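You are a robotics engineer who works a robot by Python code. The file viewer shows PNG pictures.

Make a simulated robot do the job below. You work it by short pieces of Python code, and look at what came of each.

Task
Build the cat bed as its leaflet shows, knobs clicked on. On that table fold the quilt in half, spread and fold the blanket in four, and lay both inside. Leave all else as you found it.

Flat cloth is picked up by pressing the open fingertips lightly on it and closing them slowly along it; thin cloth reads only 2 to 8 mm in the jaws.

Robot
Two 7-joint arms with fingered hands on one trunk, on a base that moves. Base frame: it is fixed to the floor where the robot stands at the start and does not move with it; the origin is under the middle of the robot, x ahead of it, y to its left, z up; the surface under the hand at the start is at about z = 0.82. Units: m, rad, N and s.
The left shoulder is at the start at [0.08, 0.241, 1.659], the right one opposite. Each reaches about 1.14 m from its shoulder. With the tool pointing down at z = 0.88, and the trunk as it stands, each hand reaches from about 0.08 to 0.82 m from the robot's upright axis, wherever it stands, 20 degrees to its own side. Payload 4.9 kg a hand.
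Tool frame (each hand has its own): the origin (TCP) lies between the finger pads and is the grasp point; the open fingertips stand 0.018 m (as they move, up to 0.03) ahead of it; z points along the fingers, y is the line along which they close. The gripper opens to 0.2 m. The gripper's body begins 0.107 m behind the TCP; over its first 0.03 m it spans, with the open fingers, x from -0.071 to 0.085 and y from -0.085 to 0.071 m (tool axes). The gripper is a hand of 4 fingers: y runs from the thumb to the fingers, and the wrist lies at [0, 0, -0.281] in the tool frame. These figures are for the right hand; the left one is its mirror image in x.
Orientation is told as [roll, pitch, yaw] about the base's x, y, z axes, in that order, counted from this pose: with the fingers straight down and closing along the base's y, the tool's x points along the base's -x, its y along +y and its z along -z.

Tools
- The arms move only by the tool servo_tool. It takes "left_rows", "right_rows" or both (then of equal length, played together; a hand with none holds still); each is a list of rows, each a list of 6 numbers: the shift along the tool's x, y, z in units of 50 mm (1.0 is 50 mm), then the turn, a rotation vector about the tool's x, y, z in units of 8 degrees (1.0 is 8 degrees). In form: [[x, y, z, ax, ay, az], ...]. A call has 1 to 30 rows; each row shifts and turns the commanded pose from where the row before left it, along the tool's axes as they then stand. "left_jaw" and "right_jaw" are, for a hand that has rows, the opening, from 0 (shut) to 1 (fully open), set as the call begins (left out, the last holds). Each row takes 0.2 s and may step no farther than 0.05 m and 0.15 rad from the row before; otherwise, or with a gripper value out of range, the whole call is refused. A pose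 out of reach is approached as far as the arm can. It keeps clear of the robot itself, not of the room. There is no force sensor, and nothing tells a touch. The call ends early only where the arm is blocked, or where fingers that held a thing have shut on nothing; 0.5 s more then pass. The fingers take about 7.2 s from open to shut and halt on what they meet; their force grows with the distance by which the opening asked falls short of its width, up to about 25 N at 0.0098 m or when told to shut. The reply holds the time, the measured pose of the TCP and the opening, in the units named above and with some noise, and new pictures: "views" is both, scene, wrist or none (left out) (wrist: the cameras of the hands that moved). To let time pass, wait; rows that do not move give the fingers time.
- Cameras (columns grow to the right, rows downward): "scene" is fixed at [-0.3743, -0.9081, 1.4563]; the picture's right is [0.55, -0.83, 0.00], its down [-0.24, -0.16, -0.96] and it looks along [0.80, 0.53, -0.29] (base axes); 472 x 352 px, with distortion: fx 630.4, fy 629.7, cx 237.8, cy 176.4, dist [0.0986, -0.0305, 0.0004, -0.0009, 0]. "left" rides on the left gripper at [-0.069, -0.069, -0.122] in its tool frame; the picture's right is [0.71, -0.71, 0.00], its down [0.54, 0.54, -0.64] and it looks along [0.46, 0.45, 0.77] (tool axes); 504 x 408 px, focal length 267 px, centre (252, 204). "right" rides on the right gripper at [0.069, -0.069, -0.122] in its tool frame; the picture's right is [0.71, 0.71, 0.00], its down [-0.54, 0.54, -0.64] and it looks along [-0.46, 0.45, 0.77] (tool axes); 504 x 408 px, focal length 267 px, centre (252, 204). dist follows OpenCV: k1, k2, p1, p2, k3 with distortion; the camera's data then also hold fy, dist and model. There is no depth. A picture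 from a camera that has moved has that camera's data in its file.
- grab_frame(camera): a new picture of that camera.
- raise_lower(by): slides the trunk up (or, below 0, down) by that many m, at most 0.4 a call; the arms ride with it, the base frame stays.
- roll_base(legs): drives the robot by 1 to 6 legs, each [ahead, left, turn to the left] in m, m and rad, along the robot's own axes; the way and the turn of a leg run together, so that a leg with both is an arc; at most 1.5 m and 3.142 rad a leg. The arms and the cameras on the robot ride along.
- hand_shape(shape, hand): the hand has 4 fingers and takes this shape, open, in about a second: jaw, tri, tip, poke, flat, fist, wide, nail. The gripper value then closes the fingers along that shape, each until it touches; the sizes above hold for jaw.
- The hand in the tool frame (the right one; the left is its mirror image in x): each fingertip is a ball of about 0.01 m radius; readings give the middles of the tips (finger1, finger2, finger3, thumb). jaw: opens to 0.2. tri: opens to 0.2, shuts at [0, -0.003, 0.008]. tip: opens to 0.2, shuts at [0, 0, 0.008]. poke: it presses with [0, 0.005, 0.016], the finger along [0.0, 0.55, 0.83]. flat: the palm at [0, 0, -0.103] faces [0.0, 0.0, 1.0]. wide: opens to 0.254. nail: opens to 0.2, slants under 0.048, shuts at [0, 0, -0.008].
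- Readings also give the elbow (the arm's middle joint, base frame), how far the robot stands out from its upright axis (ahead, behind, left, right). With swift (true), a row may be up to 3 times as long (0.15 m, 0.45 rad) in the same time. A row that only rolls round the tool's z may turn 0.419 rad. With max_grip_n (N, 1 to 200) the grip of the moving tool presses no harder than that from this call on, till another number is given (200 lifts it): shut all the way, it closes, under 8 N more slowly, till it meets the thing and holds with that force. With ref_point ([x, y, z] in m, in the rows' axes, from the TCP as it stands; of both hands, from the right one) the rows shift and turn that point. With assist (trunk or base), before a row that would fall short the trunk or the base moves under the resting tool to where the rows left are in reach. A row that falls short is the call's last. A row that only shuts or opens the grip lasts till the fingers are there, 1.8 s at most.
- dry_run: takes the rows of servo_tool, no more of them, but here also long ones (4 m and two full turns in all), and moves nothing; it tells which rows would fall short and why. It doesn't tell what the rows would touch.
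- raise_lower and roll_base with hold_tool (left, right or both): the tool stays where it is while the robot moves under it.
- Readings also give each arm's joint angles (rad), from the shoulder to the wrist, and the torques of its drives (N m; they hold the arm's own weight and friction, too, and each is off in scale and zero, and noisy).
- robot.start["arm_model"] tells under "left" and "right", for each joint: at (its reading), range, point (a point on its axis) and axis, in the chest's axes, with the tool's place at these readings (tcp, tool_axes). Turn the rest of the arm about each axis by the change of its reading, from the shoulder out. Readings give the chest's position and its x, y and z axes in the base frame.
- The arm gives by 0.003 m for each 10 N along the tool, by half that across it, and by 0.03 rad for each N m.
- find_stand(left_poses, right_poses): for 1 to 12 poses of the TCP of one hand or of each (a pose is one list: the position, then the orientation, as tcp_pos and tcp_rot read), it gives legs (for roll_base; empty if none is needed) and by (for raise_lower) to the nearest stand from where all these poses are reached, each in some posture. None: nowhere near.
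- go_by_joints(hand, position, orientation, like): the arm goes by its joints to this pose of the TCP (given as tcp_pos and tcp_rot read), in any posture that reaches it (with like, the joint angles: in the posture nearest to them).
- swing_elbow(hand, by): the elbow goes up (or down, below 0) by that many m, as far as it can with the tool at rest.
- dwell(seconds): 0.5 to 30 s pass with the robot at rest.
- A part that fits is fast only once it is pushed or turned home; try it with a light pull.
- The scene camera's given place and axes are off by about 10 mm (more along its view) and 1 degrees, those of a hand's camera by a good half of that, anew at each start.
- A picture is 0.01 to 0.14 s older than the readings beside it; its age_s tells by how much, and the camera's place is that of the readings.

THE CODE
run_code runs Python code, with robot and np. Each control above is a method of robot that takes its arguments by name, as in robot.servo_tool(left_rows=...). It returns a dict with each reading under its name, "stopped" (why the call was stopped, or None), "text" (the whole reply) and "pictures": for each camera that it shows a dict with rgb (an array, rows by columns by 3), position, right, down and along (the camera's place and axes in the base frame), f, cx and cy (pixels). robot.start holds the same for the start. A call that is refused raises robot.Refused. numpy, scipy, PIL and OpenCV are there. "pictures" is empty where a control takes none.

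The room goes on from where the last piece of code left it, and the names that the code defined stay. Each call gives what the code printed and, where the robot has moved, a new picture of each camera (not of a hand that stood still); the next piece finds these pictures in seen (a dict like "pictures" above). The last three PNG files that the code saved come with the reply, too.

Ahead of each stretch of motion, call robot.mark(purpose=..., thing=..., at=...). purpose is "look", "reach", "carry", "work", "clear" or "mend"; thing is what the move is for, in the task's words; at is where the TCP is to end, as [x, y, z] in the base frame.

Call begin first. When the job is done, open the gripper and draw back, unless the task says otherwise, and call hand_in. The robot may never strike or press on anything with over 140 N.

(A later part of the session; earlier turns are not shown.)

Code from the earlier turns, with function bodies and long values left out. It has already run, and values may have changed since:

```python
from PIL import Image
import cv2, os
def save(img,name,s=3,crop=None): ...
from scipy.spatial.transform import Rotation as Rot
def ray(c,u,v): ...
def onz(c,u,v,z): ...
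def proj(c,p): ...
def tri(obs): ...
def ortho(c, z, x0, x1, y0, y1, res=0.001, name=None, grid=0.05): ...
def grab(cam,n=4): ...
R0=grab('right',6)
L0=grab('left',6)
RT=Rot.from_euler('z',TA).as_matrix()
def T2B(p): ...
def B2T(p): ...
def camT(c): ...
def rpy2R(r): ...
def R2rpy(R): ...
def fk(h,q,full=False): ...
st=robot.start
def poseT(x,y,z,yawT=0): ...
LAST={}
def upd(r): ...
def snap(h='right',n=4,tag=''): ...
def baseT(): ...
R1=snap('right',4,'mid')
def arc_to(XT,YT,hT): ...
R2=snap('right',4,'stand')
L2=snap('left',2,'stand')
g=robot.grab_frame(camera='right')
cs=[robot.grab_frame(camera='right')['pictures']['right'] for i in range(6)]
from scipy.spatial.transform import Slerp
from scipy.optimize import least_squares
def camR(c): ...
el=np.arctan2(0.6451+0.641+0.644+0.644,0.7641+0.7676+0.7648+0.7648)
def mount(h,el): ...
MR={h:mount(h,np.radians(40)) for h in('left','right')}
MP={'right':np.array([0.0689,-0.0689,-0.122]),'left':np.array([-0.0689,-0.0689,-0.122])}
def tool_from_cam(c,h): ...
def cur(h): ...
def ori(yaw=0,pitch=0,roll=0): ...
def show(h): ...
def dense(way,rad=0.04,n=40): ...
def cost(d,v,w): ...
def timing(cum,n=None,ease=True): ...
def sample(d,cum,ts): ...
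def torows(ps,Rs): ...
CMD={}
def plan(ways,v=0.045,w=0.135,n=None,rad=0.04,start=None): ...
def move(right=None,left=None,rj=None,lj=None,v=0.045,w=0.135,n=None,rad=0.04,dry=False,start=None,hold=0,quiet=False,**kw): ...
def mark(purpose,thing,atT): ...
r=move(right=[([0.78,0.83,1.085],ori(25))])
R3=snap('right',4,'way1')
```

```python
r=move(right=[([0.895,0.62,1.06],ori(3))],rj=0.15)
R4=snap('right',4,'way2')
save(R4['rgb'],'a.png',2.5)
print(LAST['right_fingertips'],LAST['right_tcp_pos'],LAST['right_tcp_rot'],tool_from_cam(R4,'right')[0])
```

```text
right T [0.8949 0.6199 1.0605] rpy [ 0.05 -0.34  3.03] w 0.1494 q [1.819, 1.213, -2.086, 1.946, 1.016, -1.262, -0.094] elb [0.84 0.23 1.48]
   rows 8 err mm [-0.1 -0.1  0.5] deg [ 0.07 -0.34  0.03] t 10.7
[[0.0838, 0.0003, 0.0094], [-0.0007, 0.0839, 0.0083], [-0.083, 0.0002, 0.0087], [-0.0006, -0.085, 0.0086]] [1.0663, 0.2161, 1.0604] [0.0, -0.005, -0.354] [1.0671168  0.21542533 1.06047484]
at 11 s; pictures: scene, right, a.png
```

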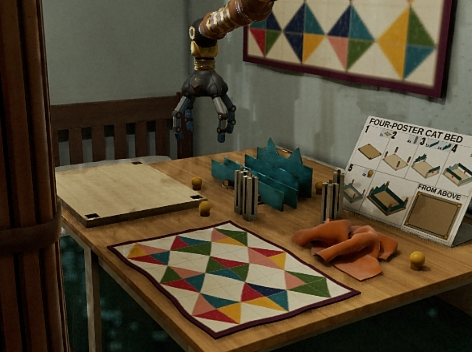

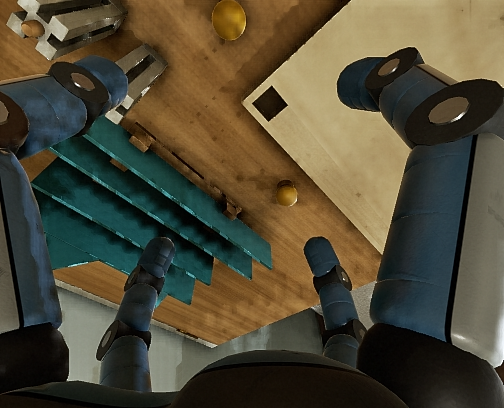

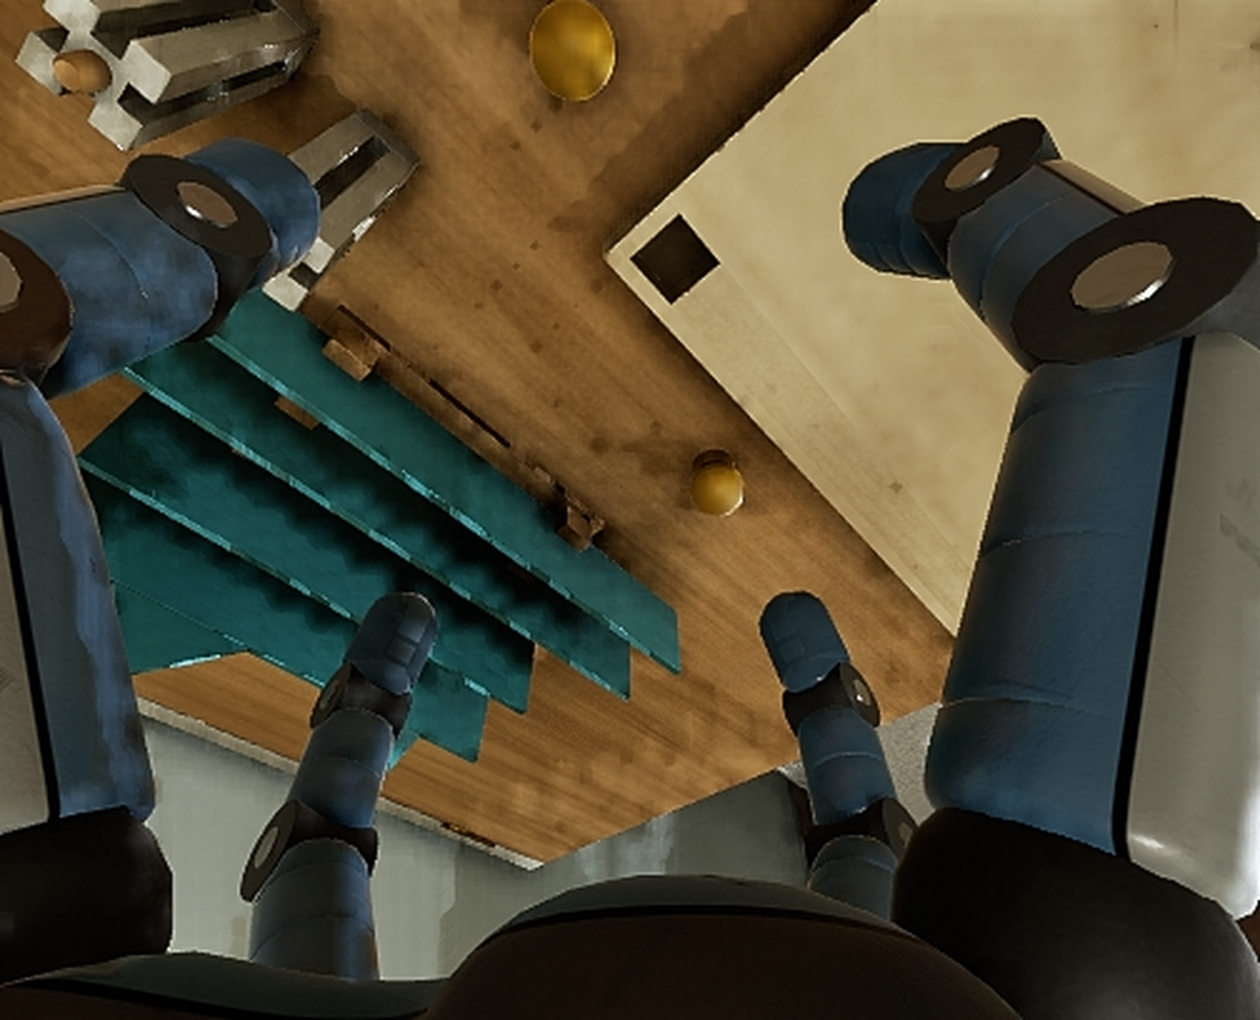

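```python
from scipy.ndimage import map_coordinates, gaussian_filter
HE={'right':np.zeros(6),'left':np.zeros(6)}
def cc(c,he=None,dv=None):
    "calibrated camera in the table frame (pixel centres at integers)"
    h=c['hand']; d=dict(c)
    if h=='scene':
        e=HE.get('scene',np.zeros(6)) if he is None else he
        R=RT.T@camR(c)@Rot.from_rotvec(e[3:]).as_matrix(); p=B2T(c['position'])+e[:3]
    else:
        e=HE[h] if he is None else he
        pt,Rt=tool_from_cam(c,h); pt=B2T(pt);Rt=RT.T@Rt
        if dv is not None: pt=pt+dv[:3]; Rt=Rot.from_rotvec(dv[3:]).as_matrix()@Rt
        p=pt+Rt@(MP[h]+e[:3]); R=Rt@MR[h]@Rot.from_rotvec(e[3:]).as_matrix()
        d['cx']=251.5;d['cy']=203.5;d['tp']=pt;d['tR']=Rt
    d['position']=p;d['right'],d['down'],d['along']=R.T
    return d
def holeC(b,i,j):  # i: +1 far, -1 near ; j: +1 left, -1 right
    R=Rot.from_euler('z',b[2]).as_matrix(); return np.array([b[0],b[1],b[3]])+R@np.array([i*b[4]/2,j*b[5]/2,0])
def cen(q,s=2.5):
    q=np.array(q,float)/s-0.5; A=np.array([q[2]-q[0],q[1]-q[3]]).T; t=np.linalg.solve(A,q[1]-q[0]); return q[0]+t[0]*(q[2]-q[0])
obs=[(R1,1,-1,cen([(436,352),(489,353),(492,397),(443,397)])),(R1,-1,-1,cen([(940,363),(995,364),(979,408),(931,406)])),(R1,1,1,cen([(502,735),(532,735),(535,752),(507,752)])),
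(R2,-1,1,cen([(707,379),(748,398),(723,432),(682,414)])),(R3,1,1,cen([(585,587),(625,577),(637,603),(599,613)])),(R4,1,-1,cen([(680,213),(720,262),(671,304),(630,258)])),(R0,1,-1,np.array([678,765])/2.5-.5)]
def res(x):
    r=[proj(cc(c,x[:6]),holeC(x[6:],i,j))-u for c,i,j,u in obs]
    return np.r_[np.concatenate(r)/0.4,x[:3]/0.004,x[3:6]/0.008]
s=least_squares(res,np.r_[np.zeros(6),0.735,0.885,0,0.845,0.325,0.45]);print(s.x.round(4),(s.fun*0.4).round(2))
HE['right']=s.x[:6];BD=np.r_[s.x[6:],0.032,0.010]
def gray(c): 
    if 'g' not in c: c['g']=gaussian_filter(np.asarray(c['rgb'],float)@[.3,.5,.2],0.5)
    return c['g']
def edge_pts(c,d,A,B,n,rng,sign=0,minc=8,img=None):
    "edge points near the 3D segment AB; returns t, measured uv"
    t=np.linspace(0,1,n); P=A+np.outer(t,B-A); uv=proj(d,P); uv2=proj(d,P+(B-A)*1e-3)
    tg=uv2-uv; tg/=np.linalg.norm(tg,axis=1)[:,None]; nr=np.c_[-tg[:,1],tg[:,0]]
    s=np.arange(-rng,rng+.01,0.25); out=[];G=gray(c) if img is None else img
    for k in range(n):
        if not np.isfinite(uv[k]).all() or not(3<uv[k,0]<G.shape[1]-4 and 3<uv[k,1]<G.shape[0]-4): continue
        pr=0
        for o in(-.7,0,.7):
            q=uv[k]+o*tg[k]+np.outer(s,nr[k]); pr=pr+map_coordinates(G,[q[:,1],q[:,0]],order=3,prefilter=False,mode='nearest')/3
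        g=np.gradient(pr,s); g=np.abs(g) if sign==0 else g*sign
        m=g.argmax()
        if m<2 or m>len(s)-3 or g[m]<minc: continue
        lo=m;hi=m
        while lo>0 and g[lo-1]>g[m]*.5: lo-=1
        while hi<len(s)-1 and g[hi+1]>g[m]*.5: hi+=1
        wv=g[lo:hi+1]-g[m]*.5; out.append((t[k],uv[k]+nr[k]*(s[lo:hi+1]@wv/wv.sum())))
    return out
def board_segs(b):
    R=Rot.from_euler('z',b[2]).as_matrix(); S=[]; q=[(1,1),(-1,1),(-1,-1),(1,-1)]
    for i,j in q:
        C=holeC(b,i,j); P=[C+R@np.array([a*b[6]/2,c*b[6]/2,0]) for a,c in q]
        for k in range(4):
            A,B=P[k],P[(k+1)%4]; S.append((A+(B-A)*.2,A+(B-A)*.8,'h'))
    m=b[6]/2+b[7]; P=[holeC(b,i,j)+R@np.array([i*m,j*m,0]) for i,j in q]
    for k in range(4):
        A,B=P[k],P[(k+1)%4]; S.append((A+(B-A)*.02,A+(B-A)*.98,'e'))
    return S
def overlay(c,segs,name,s=2.5,crop=None,pts=None,d=None):
    d=d or cc(c); crop=crop or(0,0,c['rgb'].shape[1],c['rgb'].shape[0])
    im=Image.fromarray(c['rgb']).crop(crop); im=np.array(im.resize((int(im.width*s),int(im.height*s)),Image.BICUBIC))
    f=lambda u:tuple(int(round(x*16)) for x in ((u-crop[:2]+.5)*s-.5))
    for sg in segs:
        u=proj(d,np.array(sg[:2]))
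        if np.isfinite(u).all() and np.abs(u).max()<5000: cv2.line(im,f(u[0]),f(u[1]),(255,0,255),1,cv2.LINE_AA,4)
    for u in (pts if pts is not None else []): cv2.circle(im,f(np.array(u)),24,(0,255,0),-1,cv2.LINE_AA,4)
    if name: Image.fromarray(im).save(name)
    return im
ims=[overlay(c,board_segs(BD),None,1.5) for c in(R1,R2,R3,R4)]
Image.fromarray(np.vstack([np.hstack(ims[:2]),np.hstack(ims[2:])])).save('a.png')
```

```text
[ 0.0057  0.0043  0.     -0.0038  0.0108  0.0022  0.7204  0.8843  0.0078
  0.8408  0.3289  0.4495] [ 0.12 -0.04  0.08 -0.19  0.02  0.01 -0.09  0.02 -0.07 -0.08  0.07  0.13
 -0.07  0.16  0.57  0.43  0.   -0.19  0.54  0.11]
at 11 s; pictures: a.png
```

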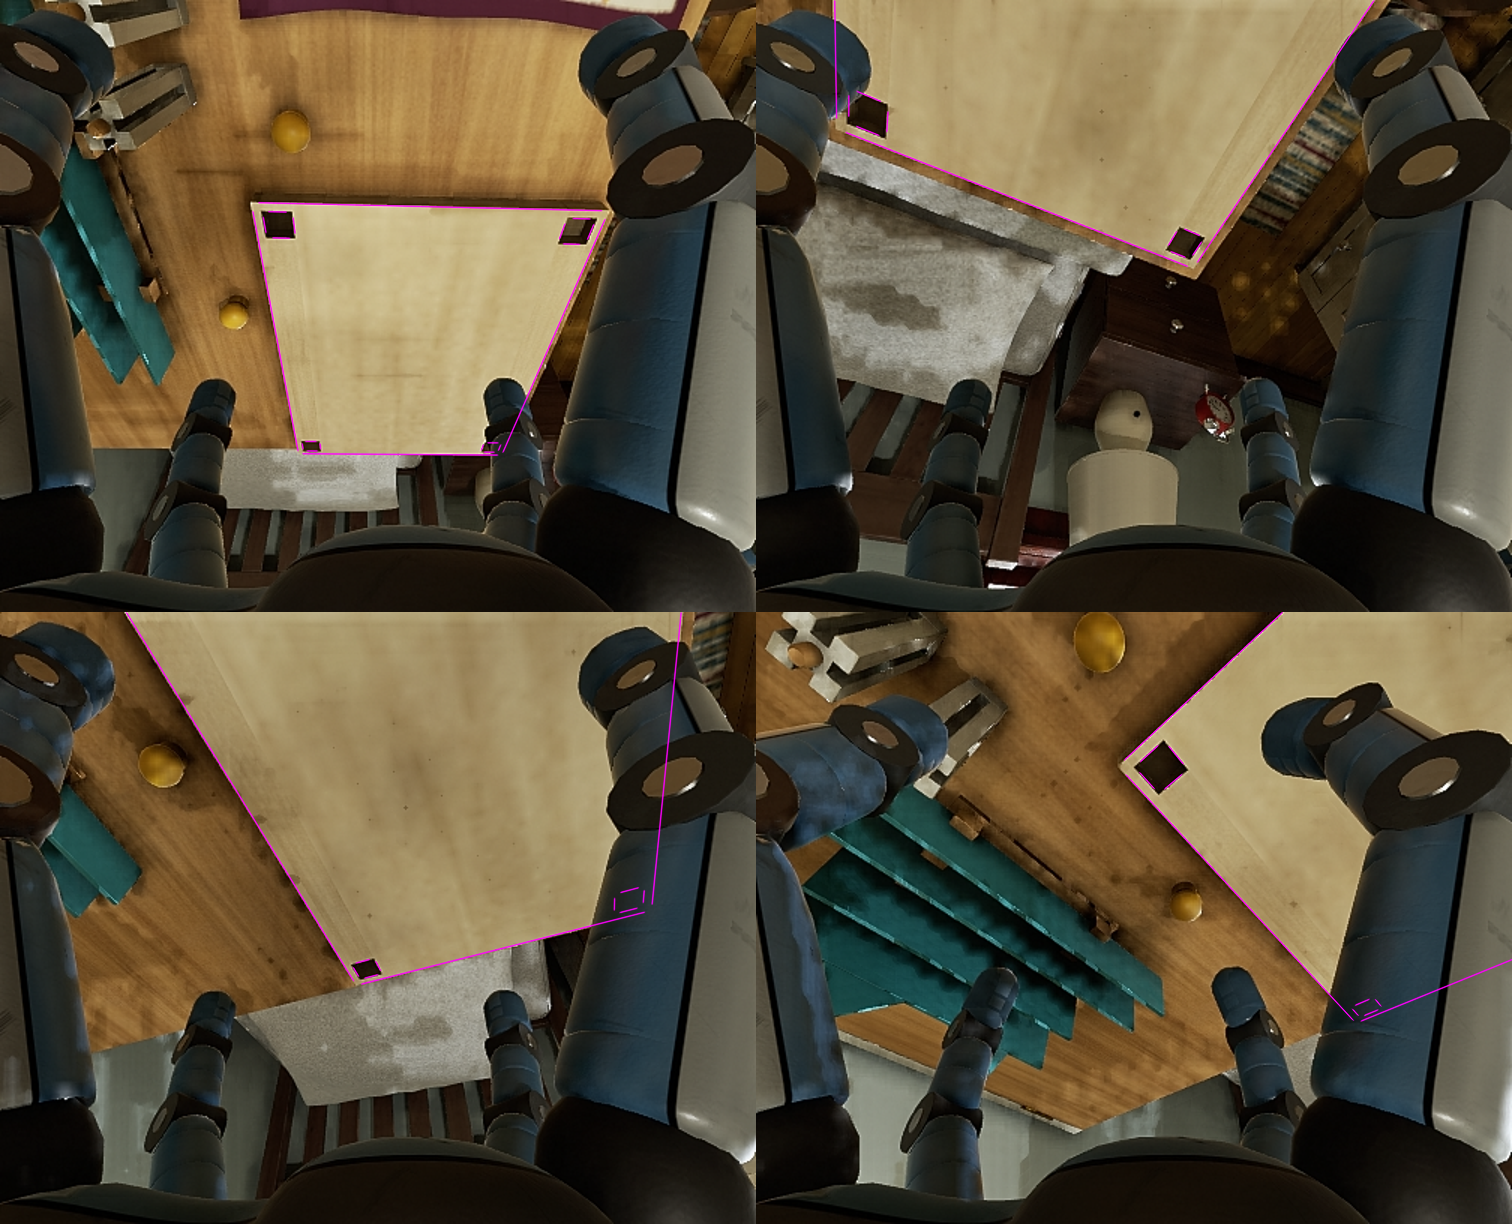

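```python
def fingermask(c):
    im=np.asarray(c['rgb'],float); g=im.mean(2)
    m=((im[...,2]>=im[...,0]-3)&(g<140)).astype(np.uint8)
    m=cv2.morphologyEx(m,cv2.MORPH_OPEN,np.ones((3,3),np.uint8))
    return cv2.dilate(m,np.ones((9,9),np.uint8))>0
def collect_board(c,b,rng=2.0,skip=()):
    d=cc(c); M=fingermask(c); O=[]
    for k,(A,B,ty) in enumerate(board_segs(b)):
        if k in skip: continue
        for t,u in edge_pts(c,d,A,B,5 if ty=='h' else 30,rng,0,12 if ty=='h' else 10):
            if not M[int(u[1]),int(u[0])] and u[1]<345 and 75<u[0]<(400 if u[1]<250 else 370): O.append((k,t,u))
    return O
def seg_res(d,S,O):
    if not O: return np.zeros(0)
    A=np.array([S[k][0] for k,t,u in O]);B=np.array([S[k][1] for k,t,u in O]);t=np.array([o[1] for o in O])[:,None];U=np.array([o[2] for o in O])
    P=A+t*(B-A); a=proj(d,P);b=proj(d,P+(B-A)*1e-3);tg=b-a;tg/=np.linalg.norm(tg,axis=1)[:,None]
    return np.nan_to_num(-(U-a)[:,0]*tg[:,1]+(U-a)[:,1]*tg[:,0])
CAL=[R0,R1,R2,R3,R4]
for it in range(2):
    OB=[collect_board(c,BD) for c in CAL]
    def res(x):
        S=board_segs(x[6:14]); dv=x[14:].reshape(-1,6)
        r=[seg_res(cc(c,x[:6],dv[i]),S,OB[i]) for i,c in enumerate(CAL)]
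        return np.r_[np.concatenate(r)/0.3,x[:3]/0.004,x[3:6]/0.008,(dv[:,:3]/0.0005).ravel(),(dv[:,3:]/0.0007).ravel()]
    s=least_squares(res,np.r_[HE['right'],BD,np.zeros(6*len(CAL))],loss='soft_l1',x_scale=0.001)
    HE['right']=s.x[:6];BD=s.x[6:14]
cov=np.linalg.inv(s.jac.T@s.jac)
print(s.x[:14].round(4),np.sqrt(np.diag(cov))[:14].round(4),[len(o) for o in OB],np.median(abs(s.fun))*0.3);print((s.x[14:].reshape(-1,6)*1000).round(1))
def ball_segs(d,C,r,n=24):
    v=C-d['position'];L=np.linalg.norm(v);v/=L;a=np.cross(v,[0.3,0.1,1]);a/=np.linalg.norm(a);b=np.cross(v,a)
    rr=r*np.sqrt(1-(r/L)**2);C2=C-v*r*r/L
    P=[C2+rr*(a*np.cos(t)+b*np.sin(t)) for t in np.linspace(0,2*np.pi,n+1)]; return [(P[i],P[i+1]) for i in range(n)]
def tip_segs(c,r=0.01):
    d=cc(c); return sum([ball_segs(d,d['tp']+d['tR']@t,r) for t in c['tips']],[])
overlay(R4,tip_segs(R4),'a.png',4,(60,30,420,300));overlay(R3,tip_segs(R3),'b.png',3,(0,0,504,320))
# post A top corners in R4 and R1; B in R1
def px(X,Y,s=2.5,o=(0,0)): return X/s-.5+o[0],Y/s-.5+o[1]
print(tri([(cc(R4),*px(124,151)),(cc(R1),*px(465,315,10,(30,0)))]))
save(R4['rgb'],'c.png',7,(0,0,180,130))
```

```text
[ 5.700e-03  4.800e-03  1.000e-04 -5.300e-03  9.200e-03  1.100e-03
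  7.209e-01  8.851e-01  8.500e-03  8.414e-01  3.302e-01  4.505e-01
  3.260e-02  9.900e-03] [0.0008 0.001  0.004  0.001  0.0011 0.001  0.0009 0.0009 0.0011 0.0041
 0.0007 0.0006 0.0001 0.0001] [55, 158, 71, 70, 55] 0.05904471253086497
[[-0.1 -0.  -0.  -0.   0.1 -0. ]
 [ 0.   0.1  0.  -0.2  0.3 -0.2]
 [ 0.1 -0.1  0.1  0.   0.1 -0.2]
 [-0.2 -0.  -0.1 -0.  -0.6  0.6]
 [ 0.2  0.1  0.   0.  -0.1 -0.1]]
(array([0.95221817, 0.48695756, 0.96013726]), [0.0129, 0.0129])
at 11 s; pictures: a.png, b.png, c.png
```

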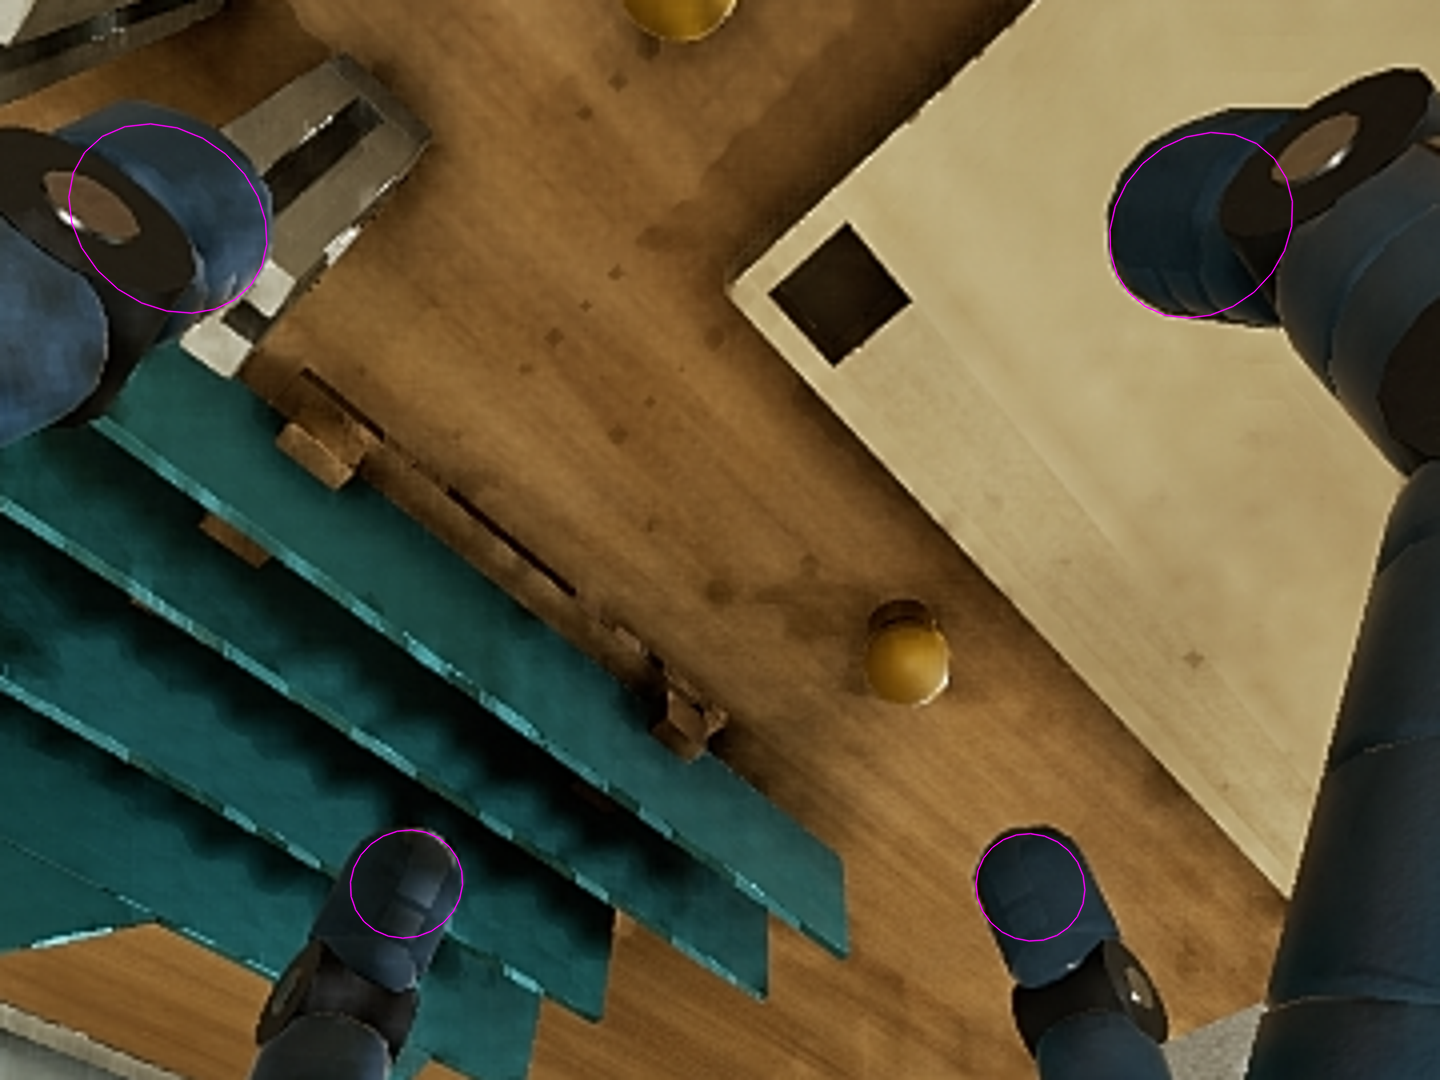

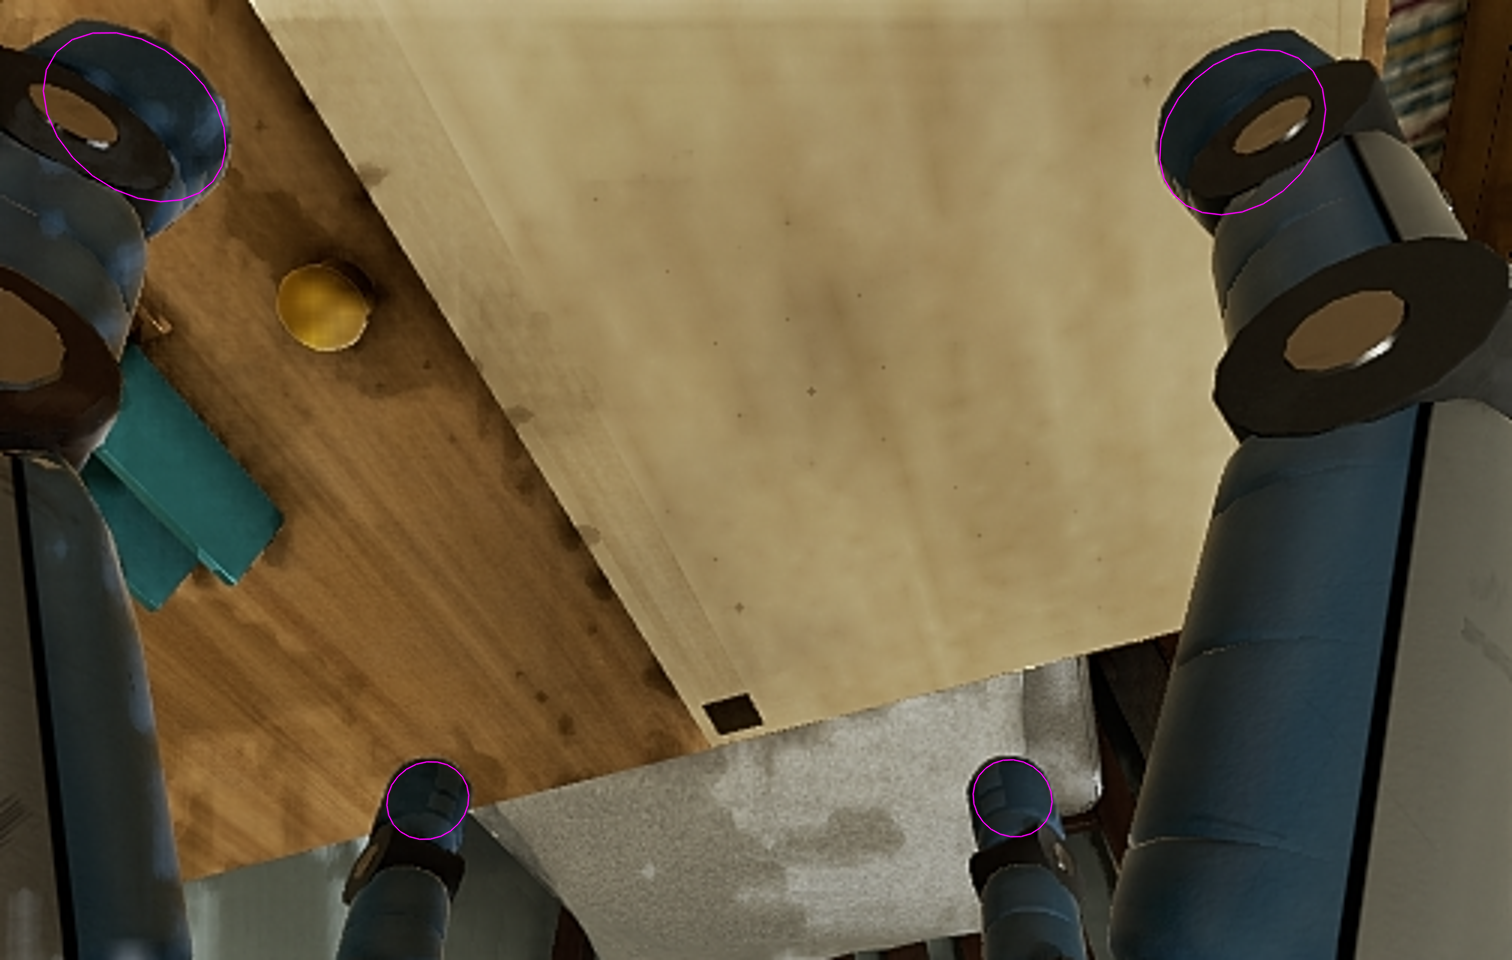

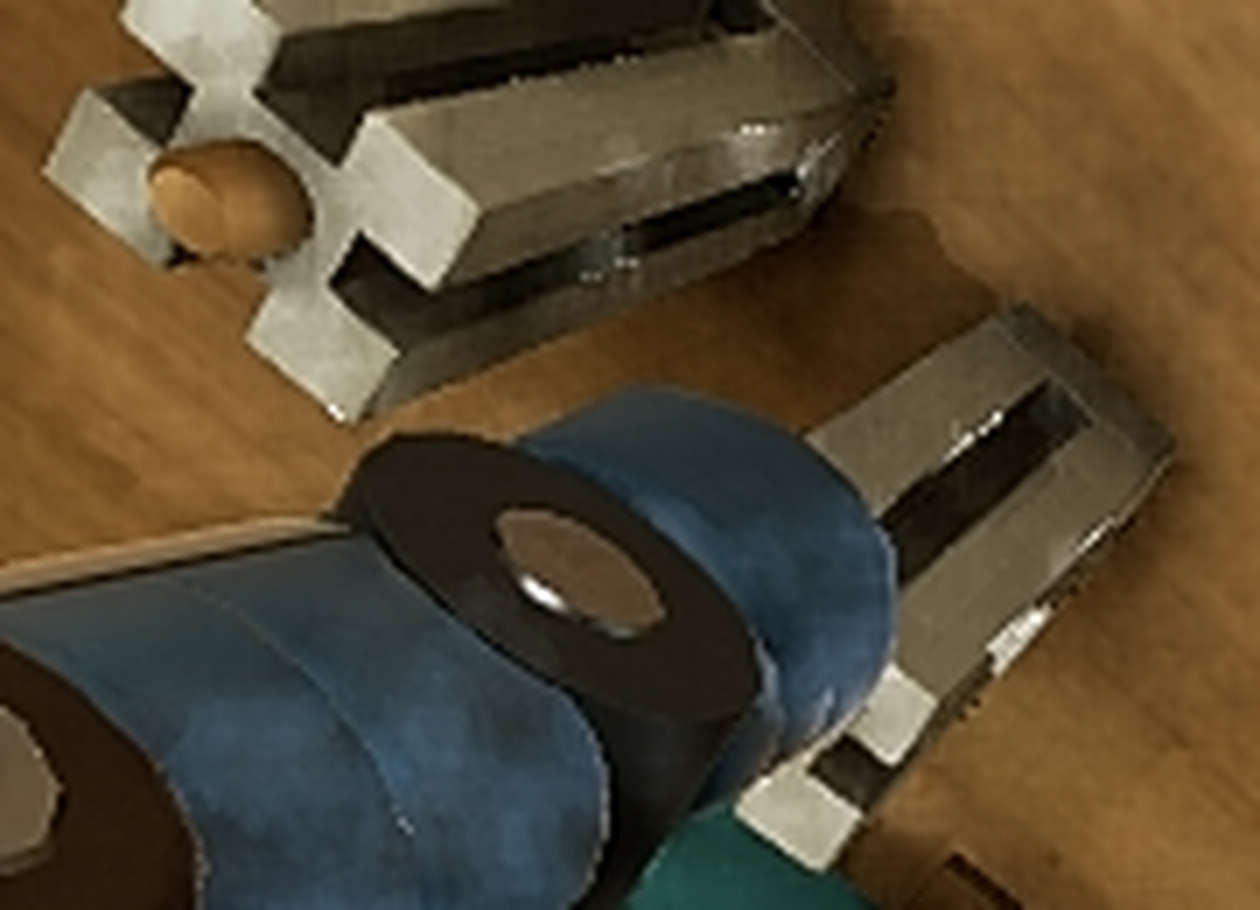

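```python
np.set_printoptions(suppress=True,linewidth=160)
def post_pt(p,a,b,z): # p=(x,y,yaw)
    return np.array([p[0]+a*np.cos(p[2])-b*np.sin(p[2]),p[1]+a*np.sin(p[2])+b*np.cos(p[2]),z])
o4=lambda X,Y:px(X,Y,7);o1=lambda X,Y:px(X,Y,10,(30,0))
ob=[(0,R4,-1,1,1,o4(483,208)),(0,R4,1,1,1,o4(352,425)),(0,R4,1,-1,1,o4(42,175)),(0,R4,-1,1,0,o4(895,88)),(0,R1,-1,1,1,o1(465,318)),(0,R1,-1,1,0,o1(960,160)),
(1,R4,-1,1,1,o4(940,703)),(1,R4,1,1,1,o4(825,872)),(1,R4,-1,1,0,o4(1178,450)),(1,R4,-1,-1,0,o4(1020,303)),(1,R1,-1,1,1,o1(607,990)),(1,R1,-1,-1,1,o1(470,662)),(1,R1,-1,1,0,o1(1015,680)),(1,R1,-1,-1,0,o1(935,425))]
def res(x):
    return np.concatenate([proj(cc(c),post_pt(x[3*k:3*k+3],a*x[6]/2,b*x[6]/2,x[7+t]))-u for k,c,a,b,t,u in ob])
s=least_squares(res,[.965,.47,0,.97,.54,0,.03,.82,.95]);print(s.x.round(4),s.fun.round(1))
PA,PB=s.x[:3],s.x[3:6];PW,ZT,ZP=s.x[6:]
def post_segs(p,w=None,z0=None,z1=None,g=0.008,dp=0.008):
    w=w or PW;z0=ZT if z0 is None else z0;z1=ZP if z1 is None else z1;h=w/2;S=[];P=[]
    for k in range(4):
        q=(p[0],p[1],p[2]+k*np.pi/2)
        P+=[post_pt(q,a,b,z1) for a,b in[(h,-h),(h,-g/2),(h-dp,-g/2),(h-dp,g/2),(h,g/2)]]
        S.append((post_pt(q,h,-h,z0),post_pt(q,h,h,z0)));S.append((post_pt(q,h,-h,z0),post_pt(q,h,-h,z1)))
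    return S+[(P[i],P[(i+1)%20]) for i in range(20)]
overlay(R4,post_segs(PA)+post_segs(PB),'a.png',7,(0,0,180,130));overlay(R0,post_segs(PA)+post_segs(PB),'b.png',7,(70,230,290,400))
```

```text
[ 0.96    0.469  -0.0188  0.9702  0.5313  0.0721  0.0314  0.8208  0.9467] [-0.2  0.6 -0.1  0.1  0.3 -0.1  0.1 -0.   0.4 -0.7  0.1 -0.1  0.  -0.2 -0.3  0.4 -0.  -0.5 -0.5 -0.   0.1  0.3  0.1  0.3 -0.1  0.3  0.1  0. ]
at 11 s; pictures: a.png, b.png
```

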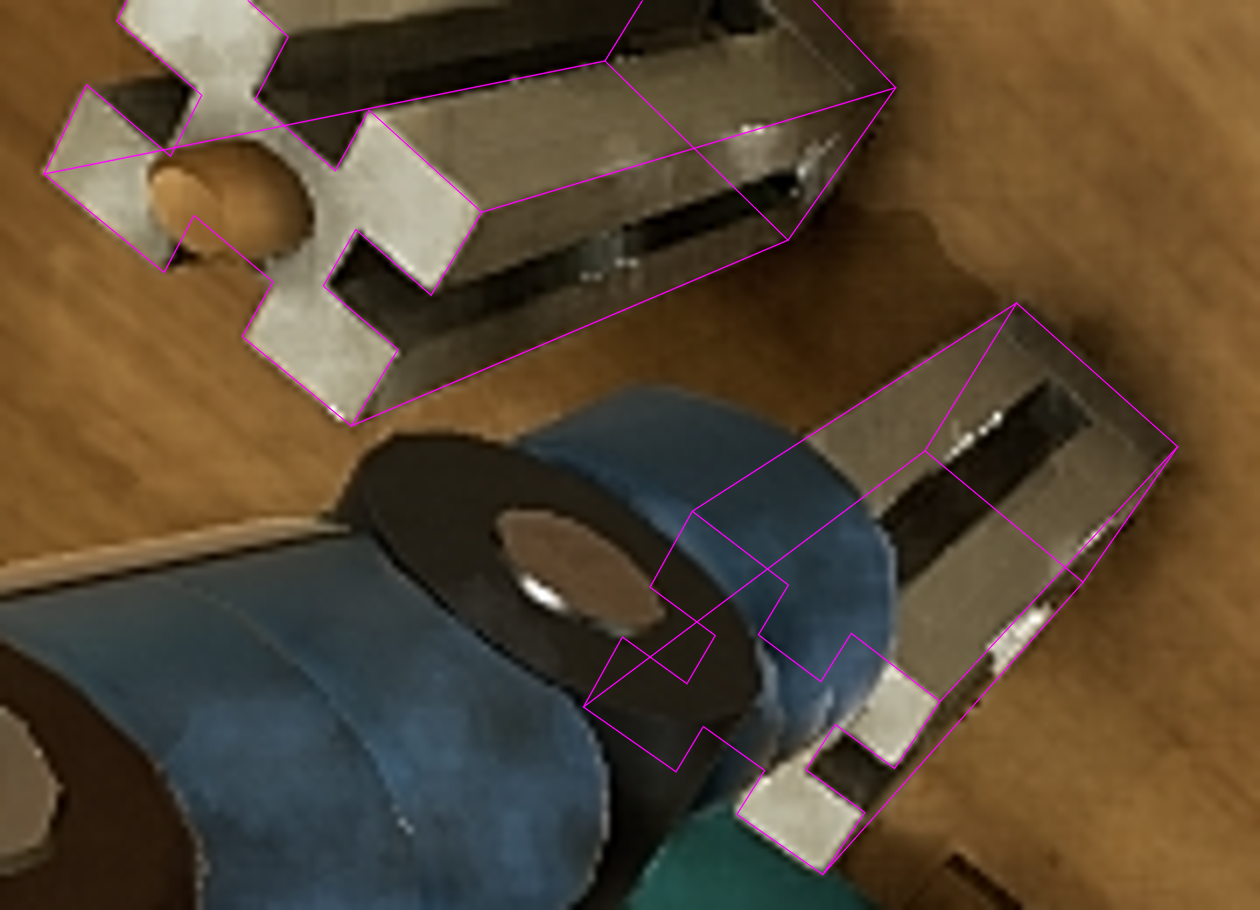

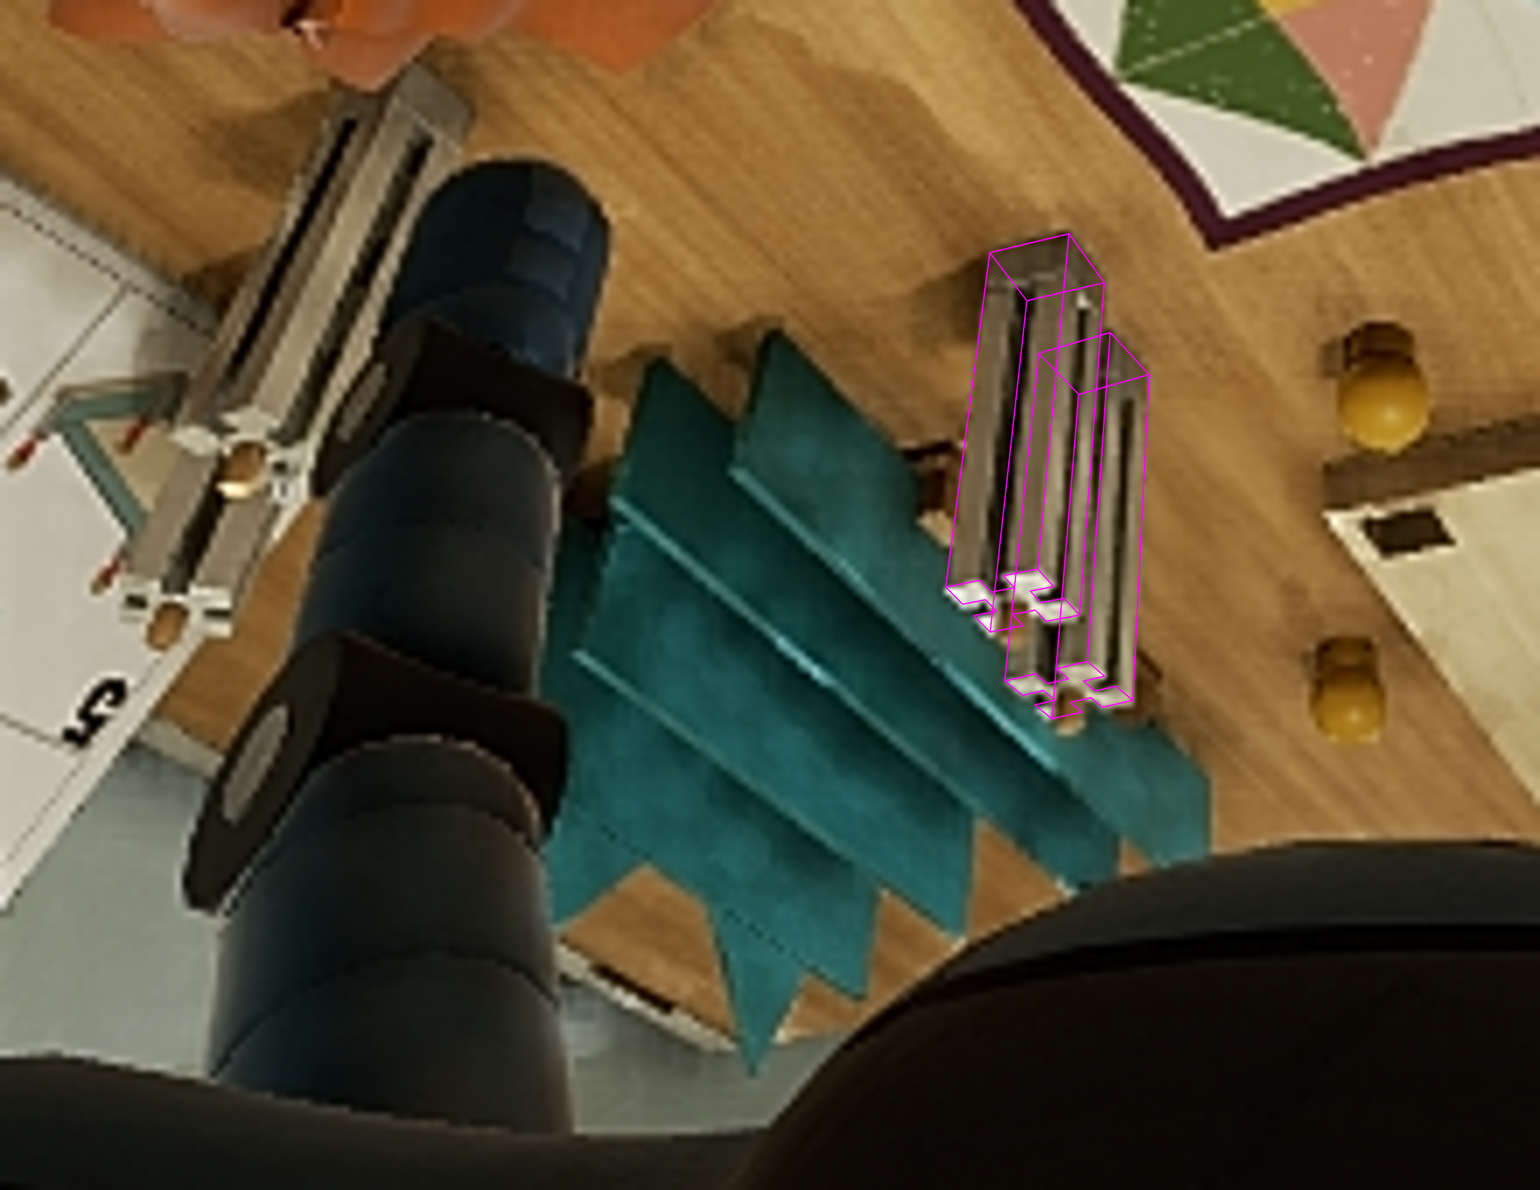

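```python
r=move(right=[([PB[0],PB[1],1.0],ori(np.degrees(PB[2])))],rj=0.042,n=16)
R5=snap('right',4,'overB');S5=snap('scene',6,'overB')
print(LAST['right_fingertips'])
overlay(R5,post_segs(PA)+post_segs(PB)+tip_segs(R5),'a.png',2.5)
save(S5['rgb'],'b.png',7,(170,70,310,230))
```

```text
right T [0.9701 0.5312 0.999 ] rpy [0.04 0.05 3.94] w 0.0417 q [1.847, 1.295, -2.218, 1.707, 1.143, -1.0, -0.339] elb [0.84 0.21 1.51]
   rows 16 err mm [-0.2 -0.1 -1. ] deg [ 0.03  0.05 -0.19] t 14.2
[[0.0299, -0.0002, 0.0078], [-0.0001, 0.03, 0.0088], [-0.0303, 0.0001, 0.0074], [-0.0002, -0.0314, 0.0085]]
at 14 s; pictures: scene, right, a.png, b.png
```

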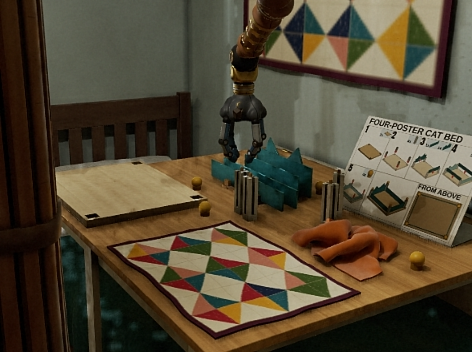

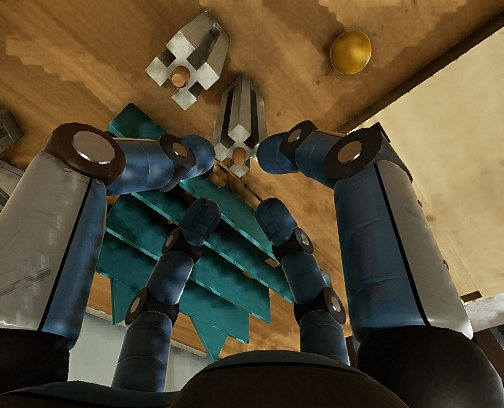

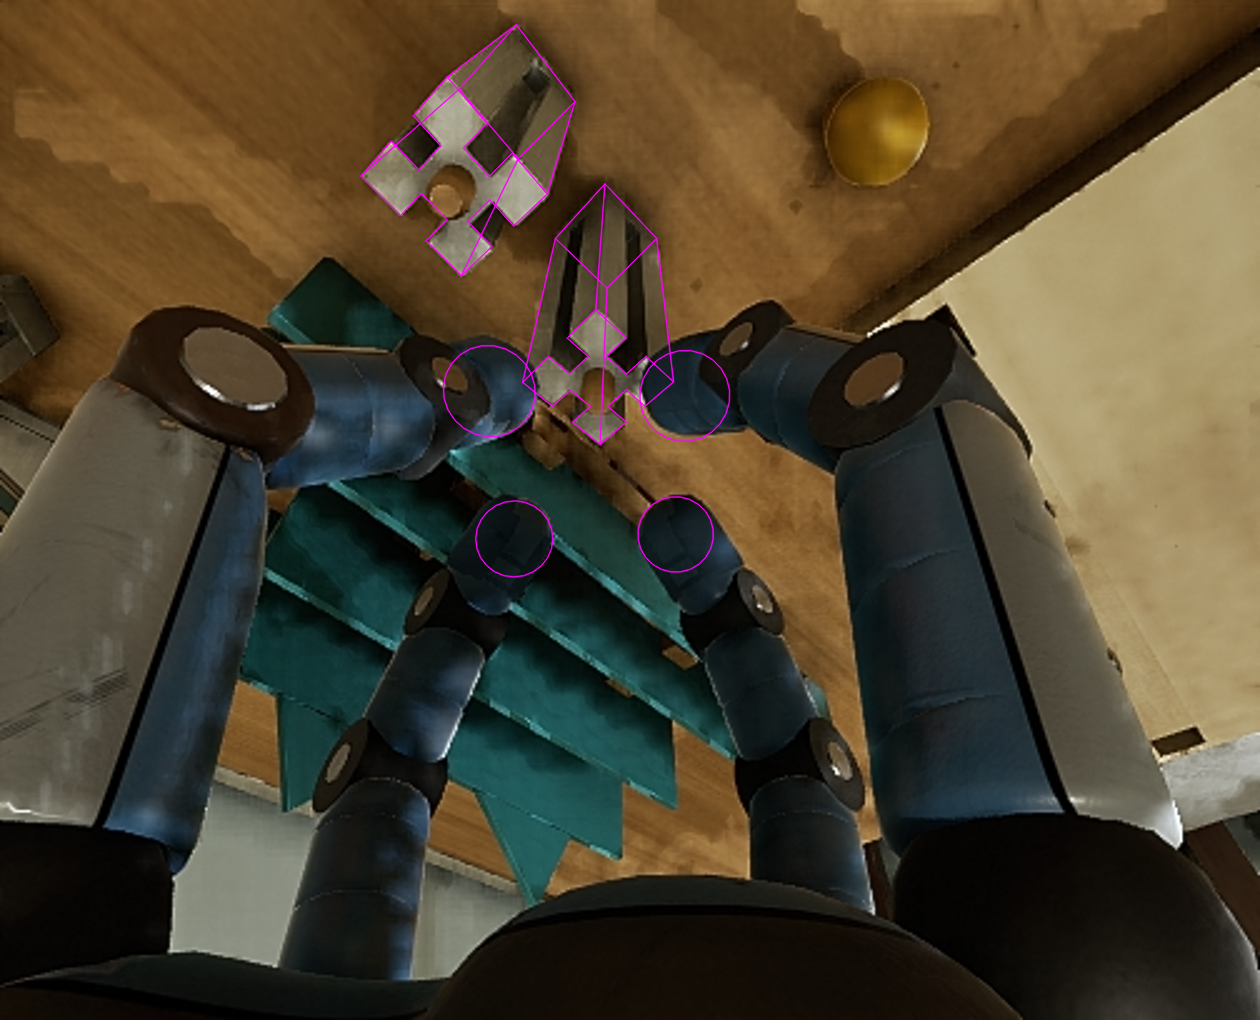

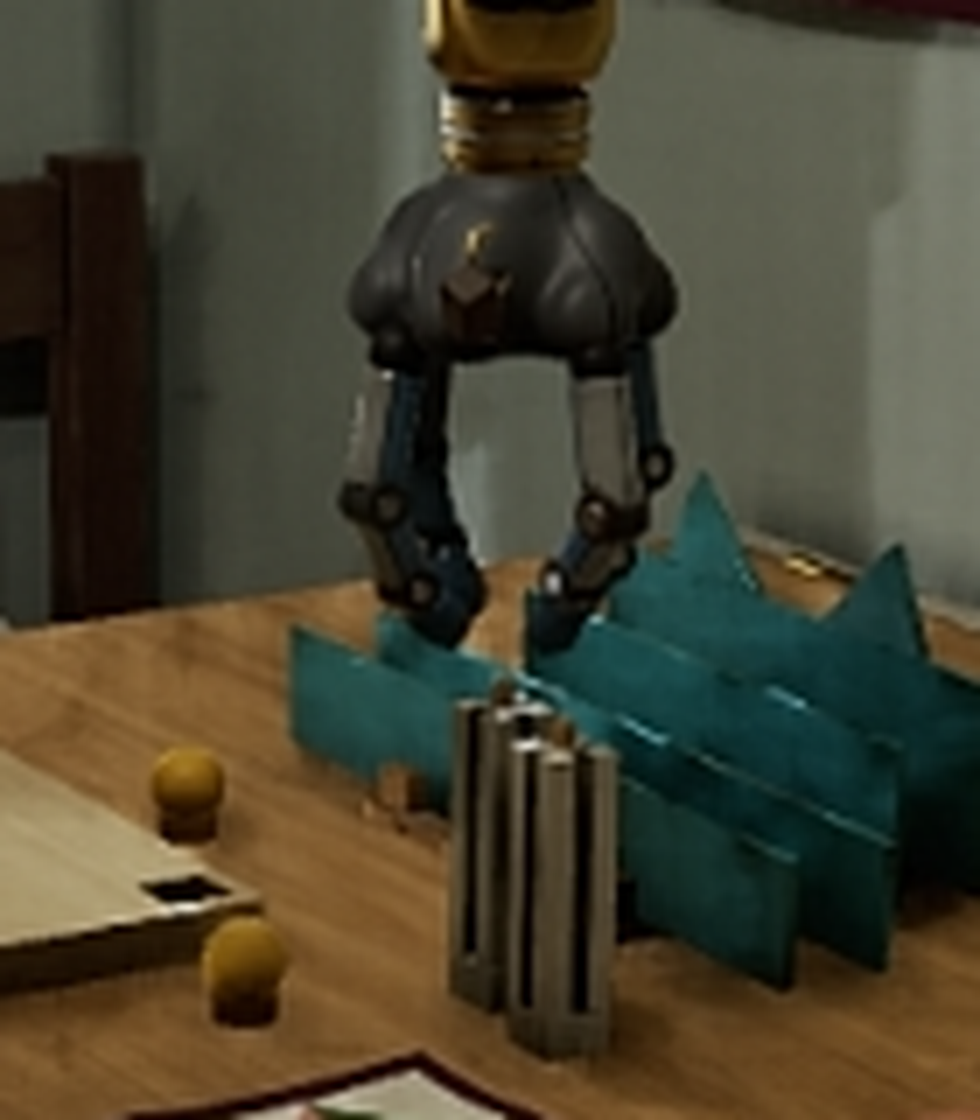

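```python
d=cc(R5)
def on_tool_plane(d,u,v,axis,val):
    o,r=ray(d,u,v);o=d['tR'].T@(o-d['tp']);r=d['tR'].T@r;return o+r*(val-o[axis])/r[axis]
for val in(0.010,0.012,0.014):
    print(val,'thumb',on_tool_plane(d,*px(449,374),0,val).round(4),on_tool_plane(d,*px(233,368),0,val).round(4),'f2',on_tool_plane(d,*px(761,600),0,val).round(4),on_tool_plane(d,*px(838,762),0,val).round(4))
def top_segs(p,w,z,g,dp):
    return [(A+(B-A)*.25,A+(B-A)*.75) for A,B in post_segs(p,w,None,z,g,dp)[8:]]
def fit_posts(items,x0):
    # items: (post index, view); x = posts..., w, ztop, g, dp
    x=np.array(x0,float);n=(len(x)-4)//3
    for it in range(2):
        OO=[]
        for k,c in items:
            d=cc(c);M=fingermask(c);O=[]
            for i,(A,B) in enumerate(top_segs(x[3*k:3*k+3],*x[-4:])):
                O+=[(i,t,u) for t,u in edge_pts(c,d,A,B,3,2.0,0,10) if not fingerblue(c,u)]
            OO.append(O)
        def res(y): return np.r_[np.concatenate([seg_res(cc(c),top_segs(y[3*k:3*k+3],*y[-4:]),O) for (k,c),O in zip(items,OO)])/0.3,(y[-4:]-np.array(x0[-4:]))/PRI]
        s=least_squares(res,x,loss='soft_l1',x_scale=0.001);x=s.x
    print([len(O) for O in OO],np.median(abs(s.fun))*.3);return x
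def fingerblue(c,u):
    if 'fb' not in c:
        im=np.asarray(c['rgb'],float);m=((im[...,2]>im[...,0]+6)&(im[...,2]>im[...,1]+1)).astype(np.uint8)
        c['fb']=cv2.dilate(cv2.morphologyEx(m,cv2.MORPH_OPEN,np.ones((3,3),np.uint8)),np.ones((7,7),np.uint8))>0
    return c['fb'][int(u[1]),int(u[0])]
PRI=np.array([.002,.003,.002,.002])
x=fit_posts([(0,R5),(1,R5),(0,R4),(1,R1)],np.r_[PA,PB,PW,ZP,.008,.008]);print(x.round(4),np.degrees(x[[2,5]]))
overlay(R5,post_segs(x[:3],x[6],None,x[7],x[8],x[9])+post_segs(x[3:6],x[6],None,x[7],x[8],x[9]),'a.png',7,(130,0,290,190))
```

```text
0.01 thumb [ 0.01   -0.0444 -0.0133] [ 0.01   -0.07   -0.0449] f2 [ 0.01    0.0494 -0.0086] [ 0.01    0.0682 -0.045 ]
0.012 thumb [ 0.012  -0.045  -0.0167] [ 0.012  -0.0699 -0.0472] f2 [ 0.012   0.0459 -0.0121] [ 0.012   0.0641 -0.0474]
0.014 thumb [ 0.014  -0.0456 -0.02  ] [ 0.014  -0.0697 -0.0496] f2 [ 0.014   0.0424 -0.0156] [ 0.014   0.06   -0.0498]
[59, 48, 51, 46] 0.15163496618738512
[ 0.9596  0.4692 -0.0164  0.9698  0.5311  0.051   0.0317  0.9476  0.0083  0.0078] [-0.94038426  2.92083171]
at 14 s; pictures: a.png
```

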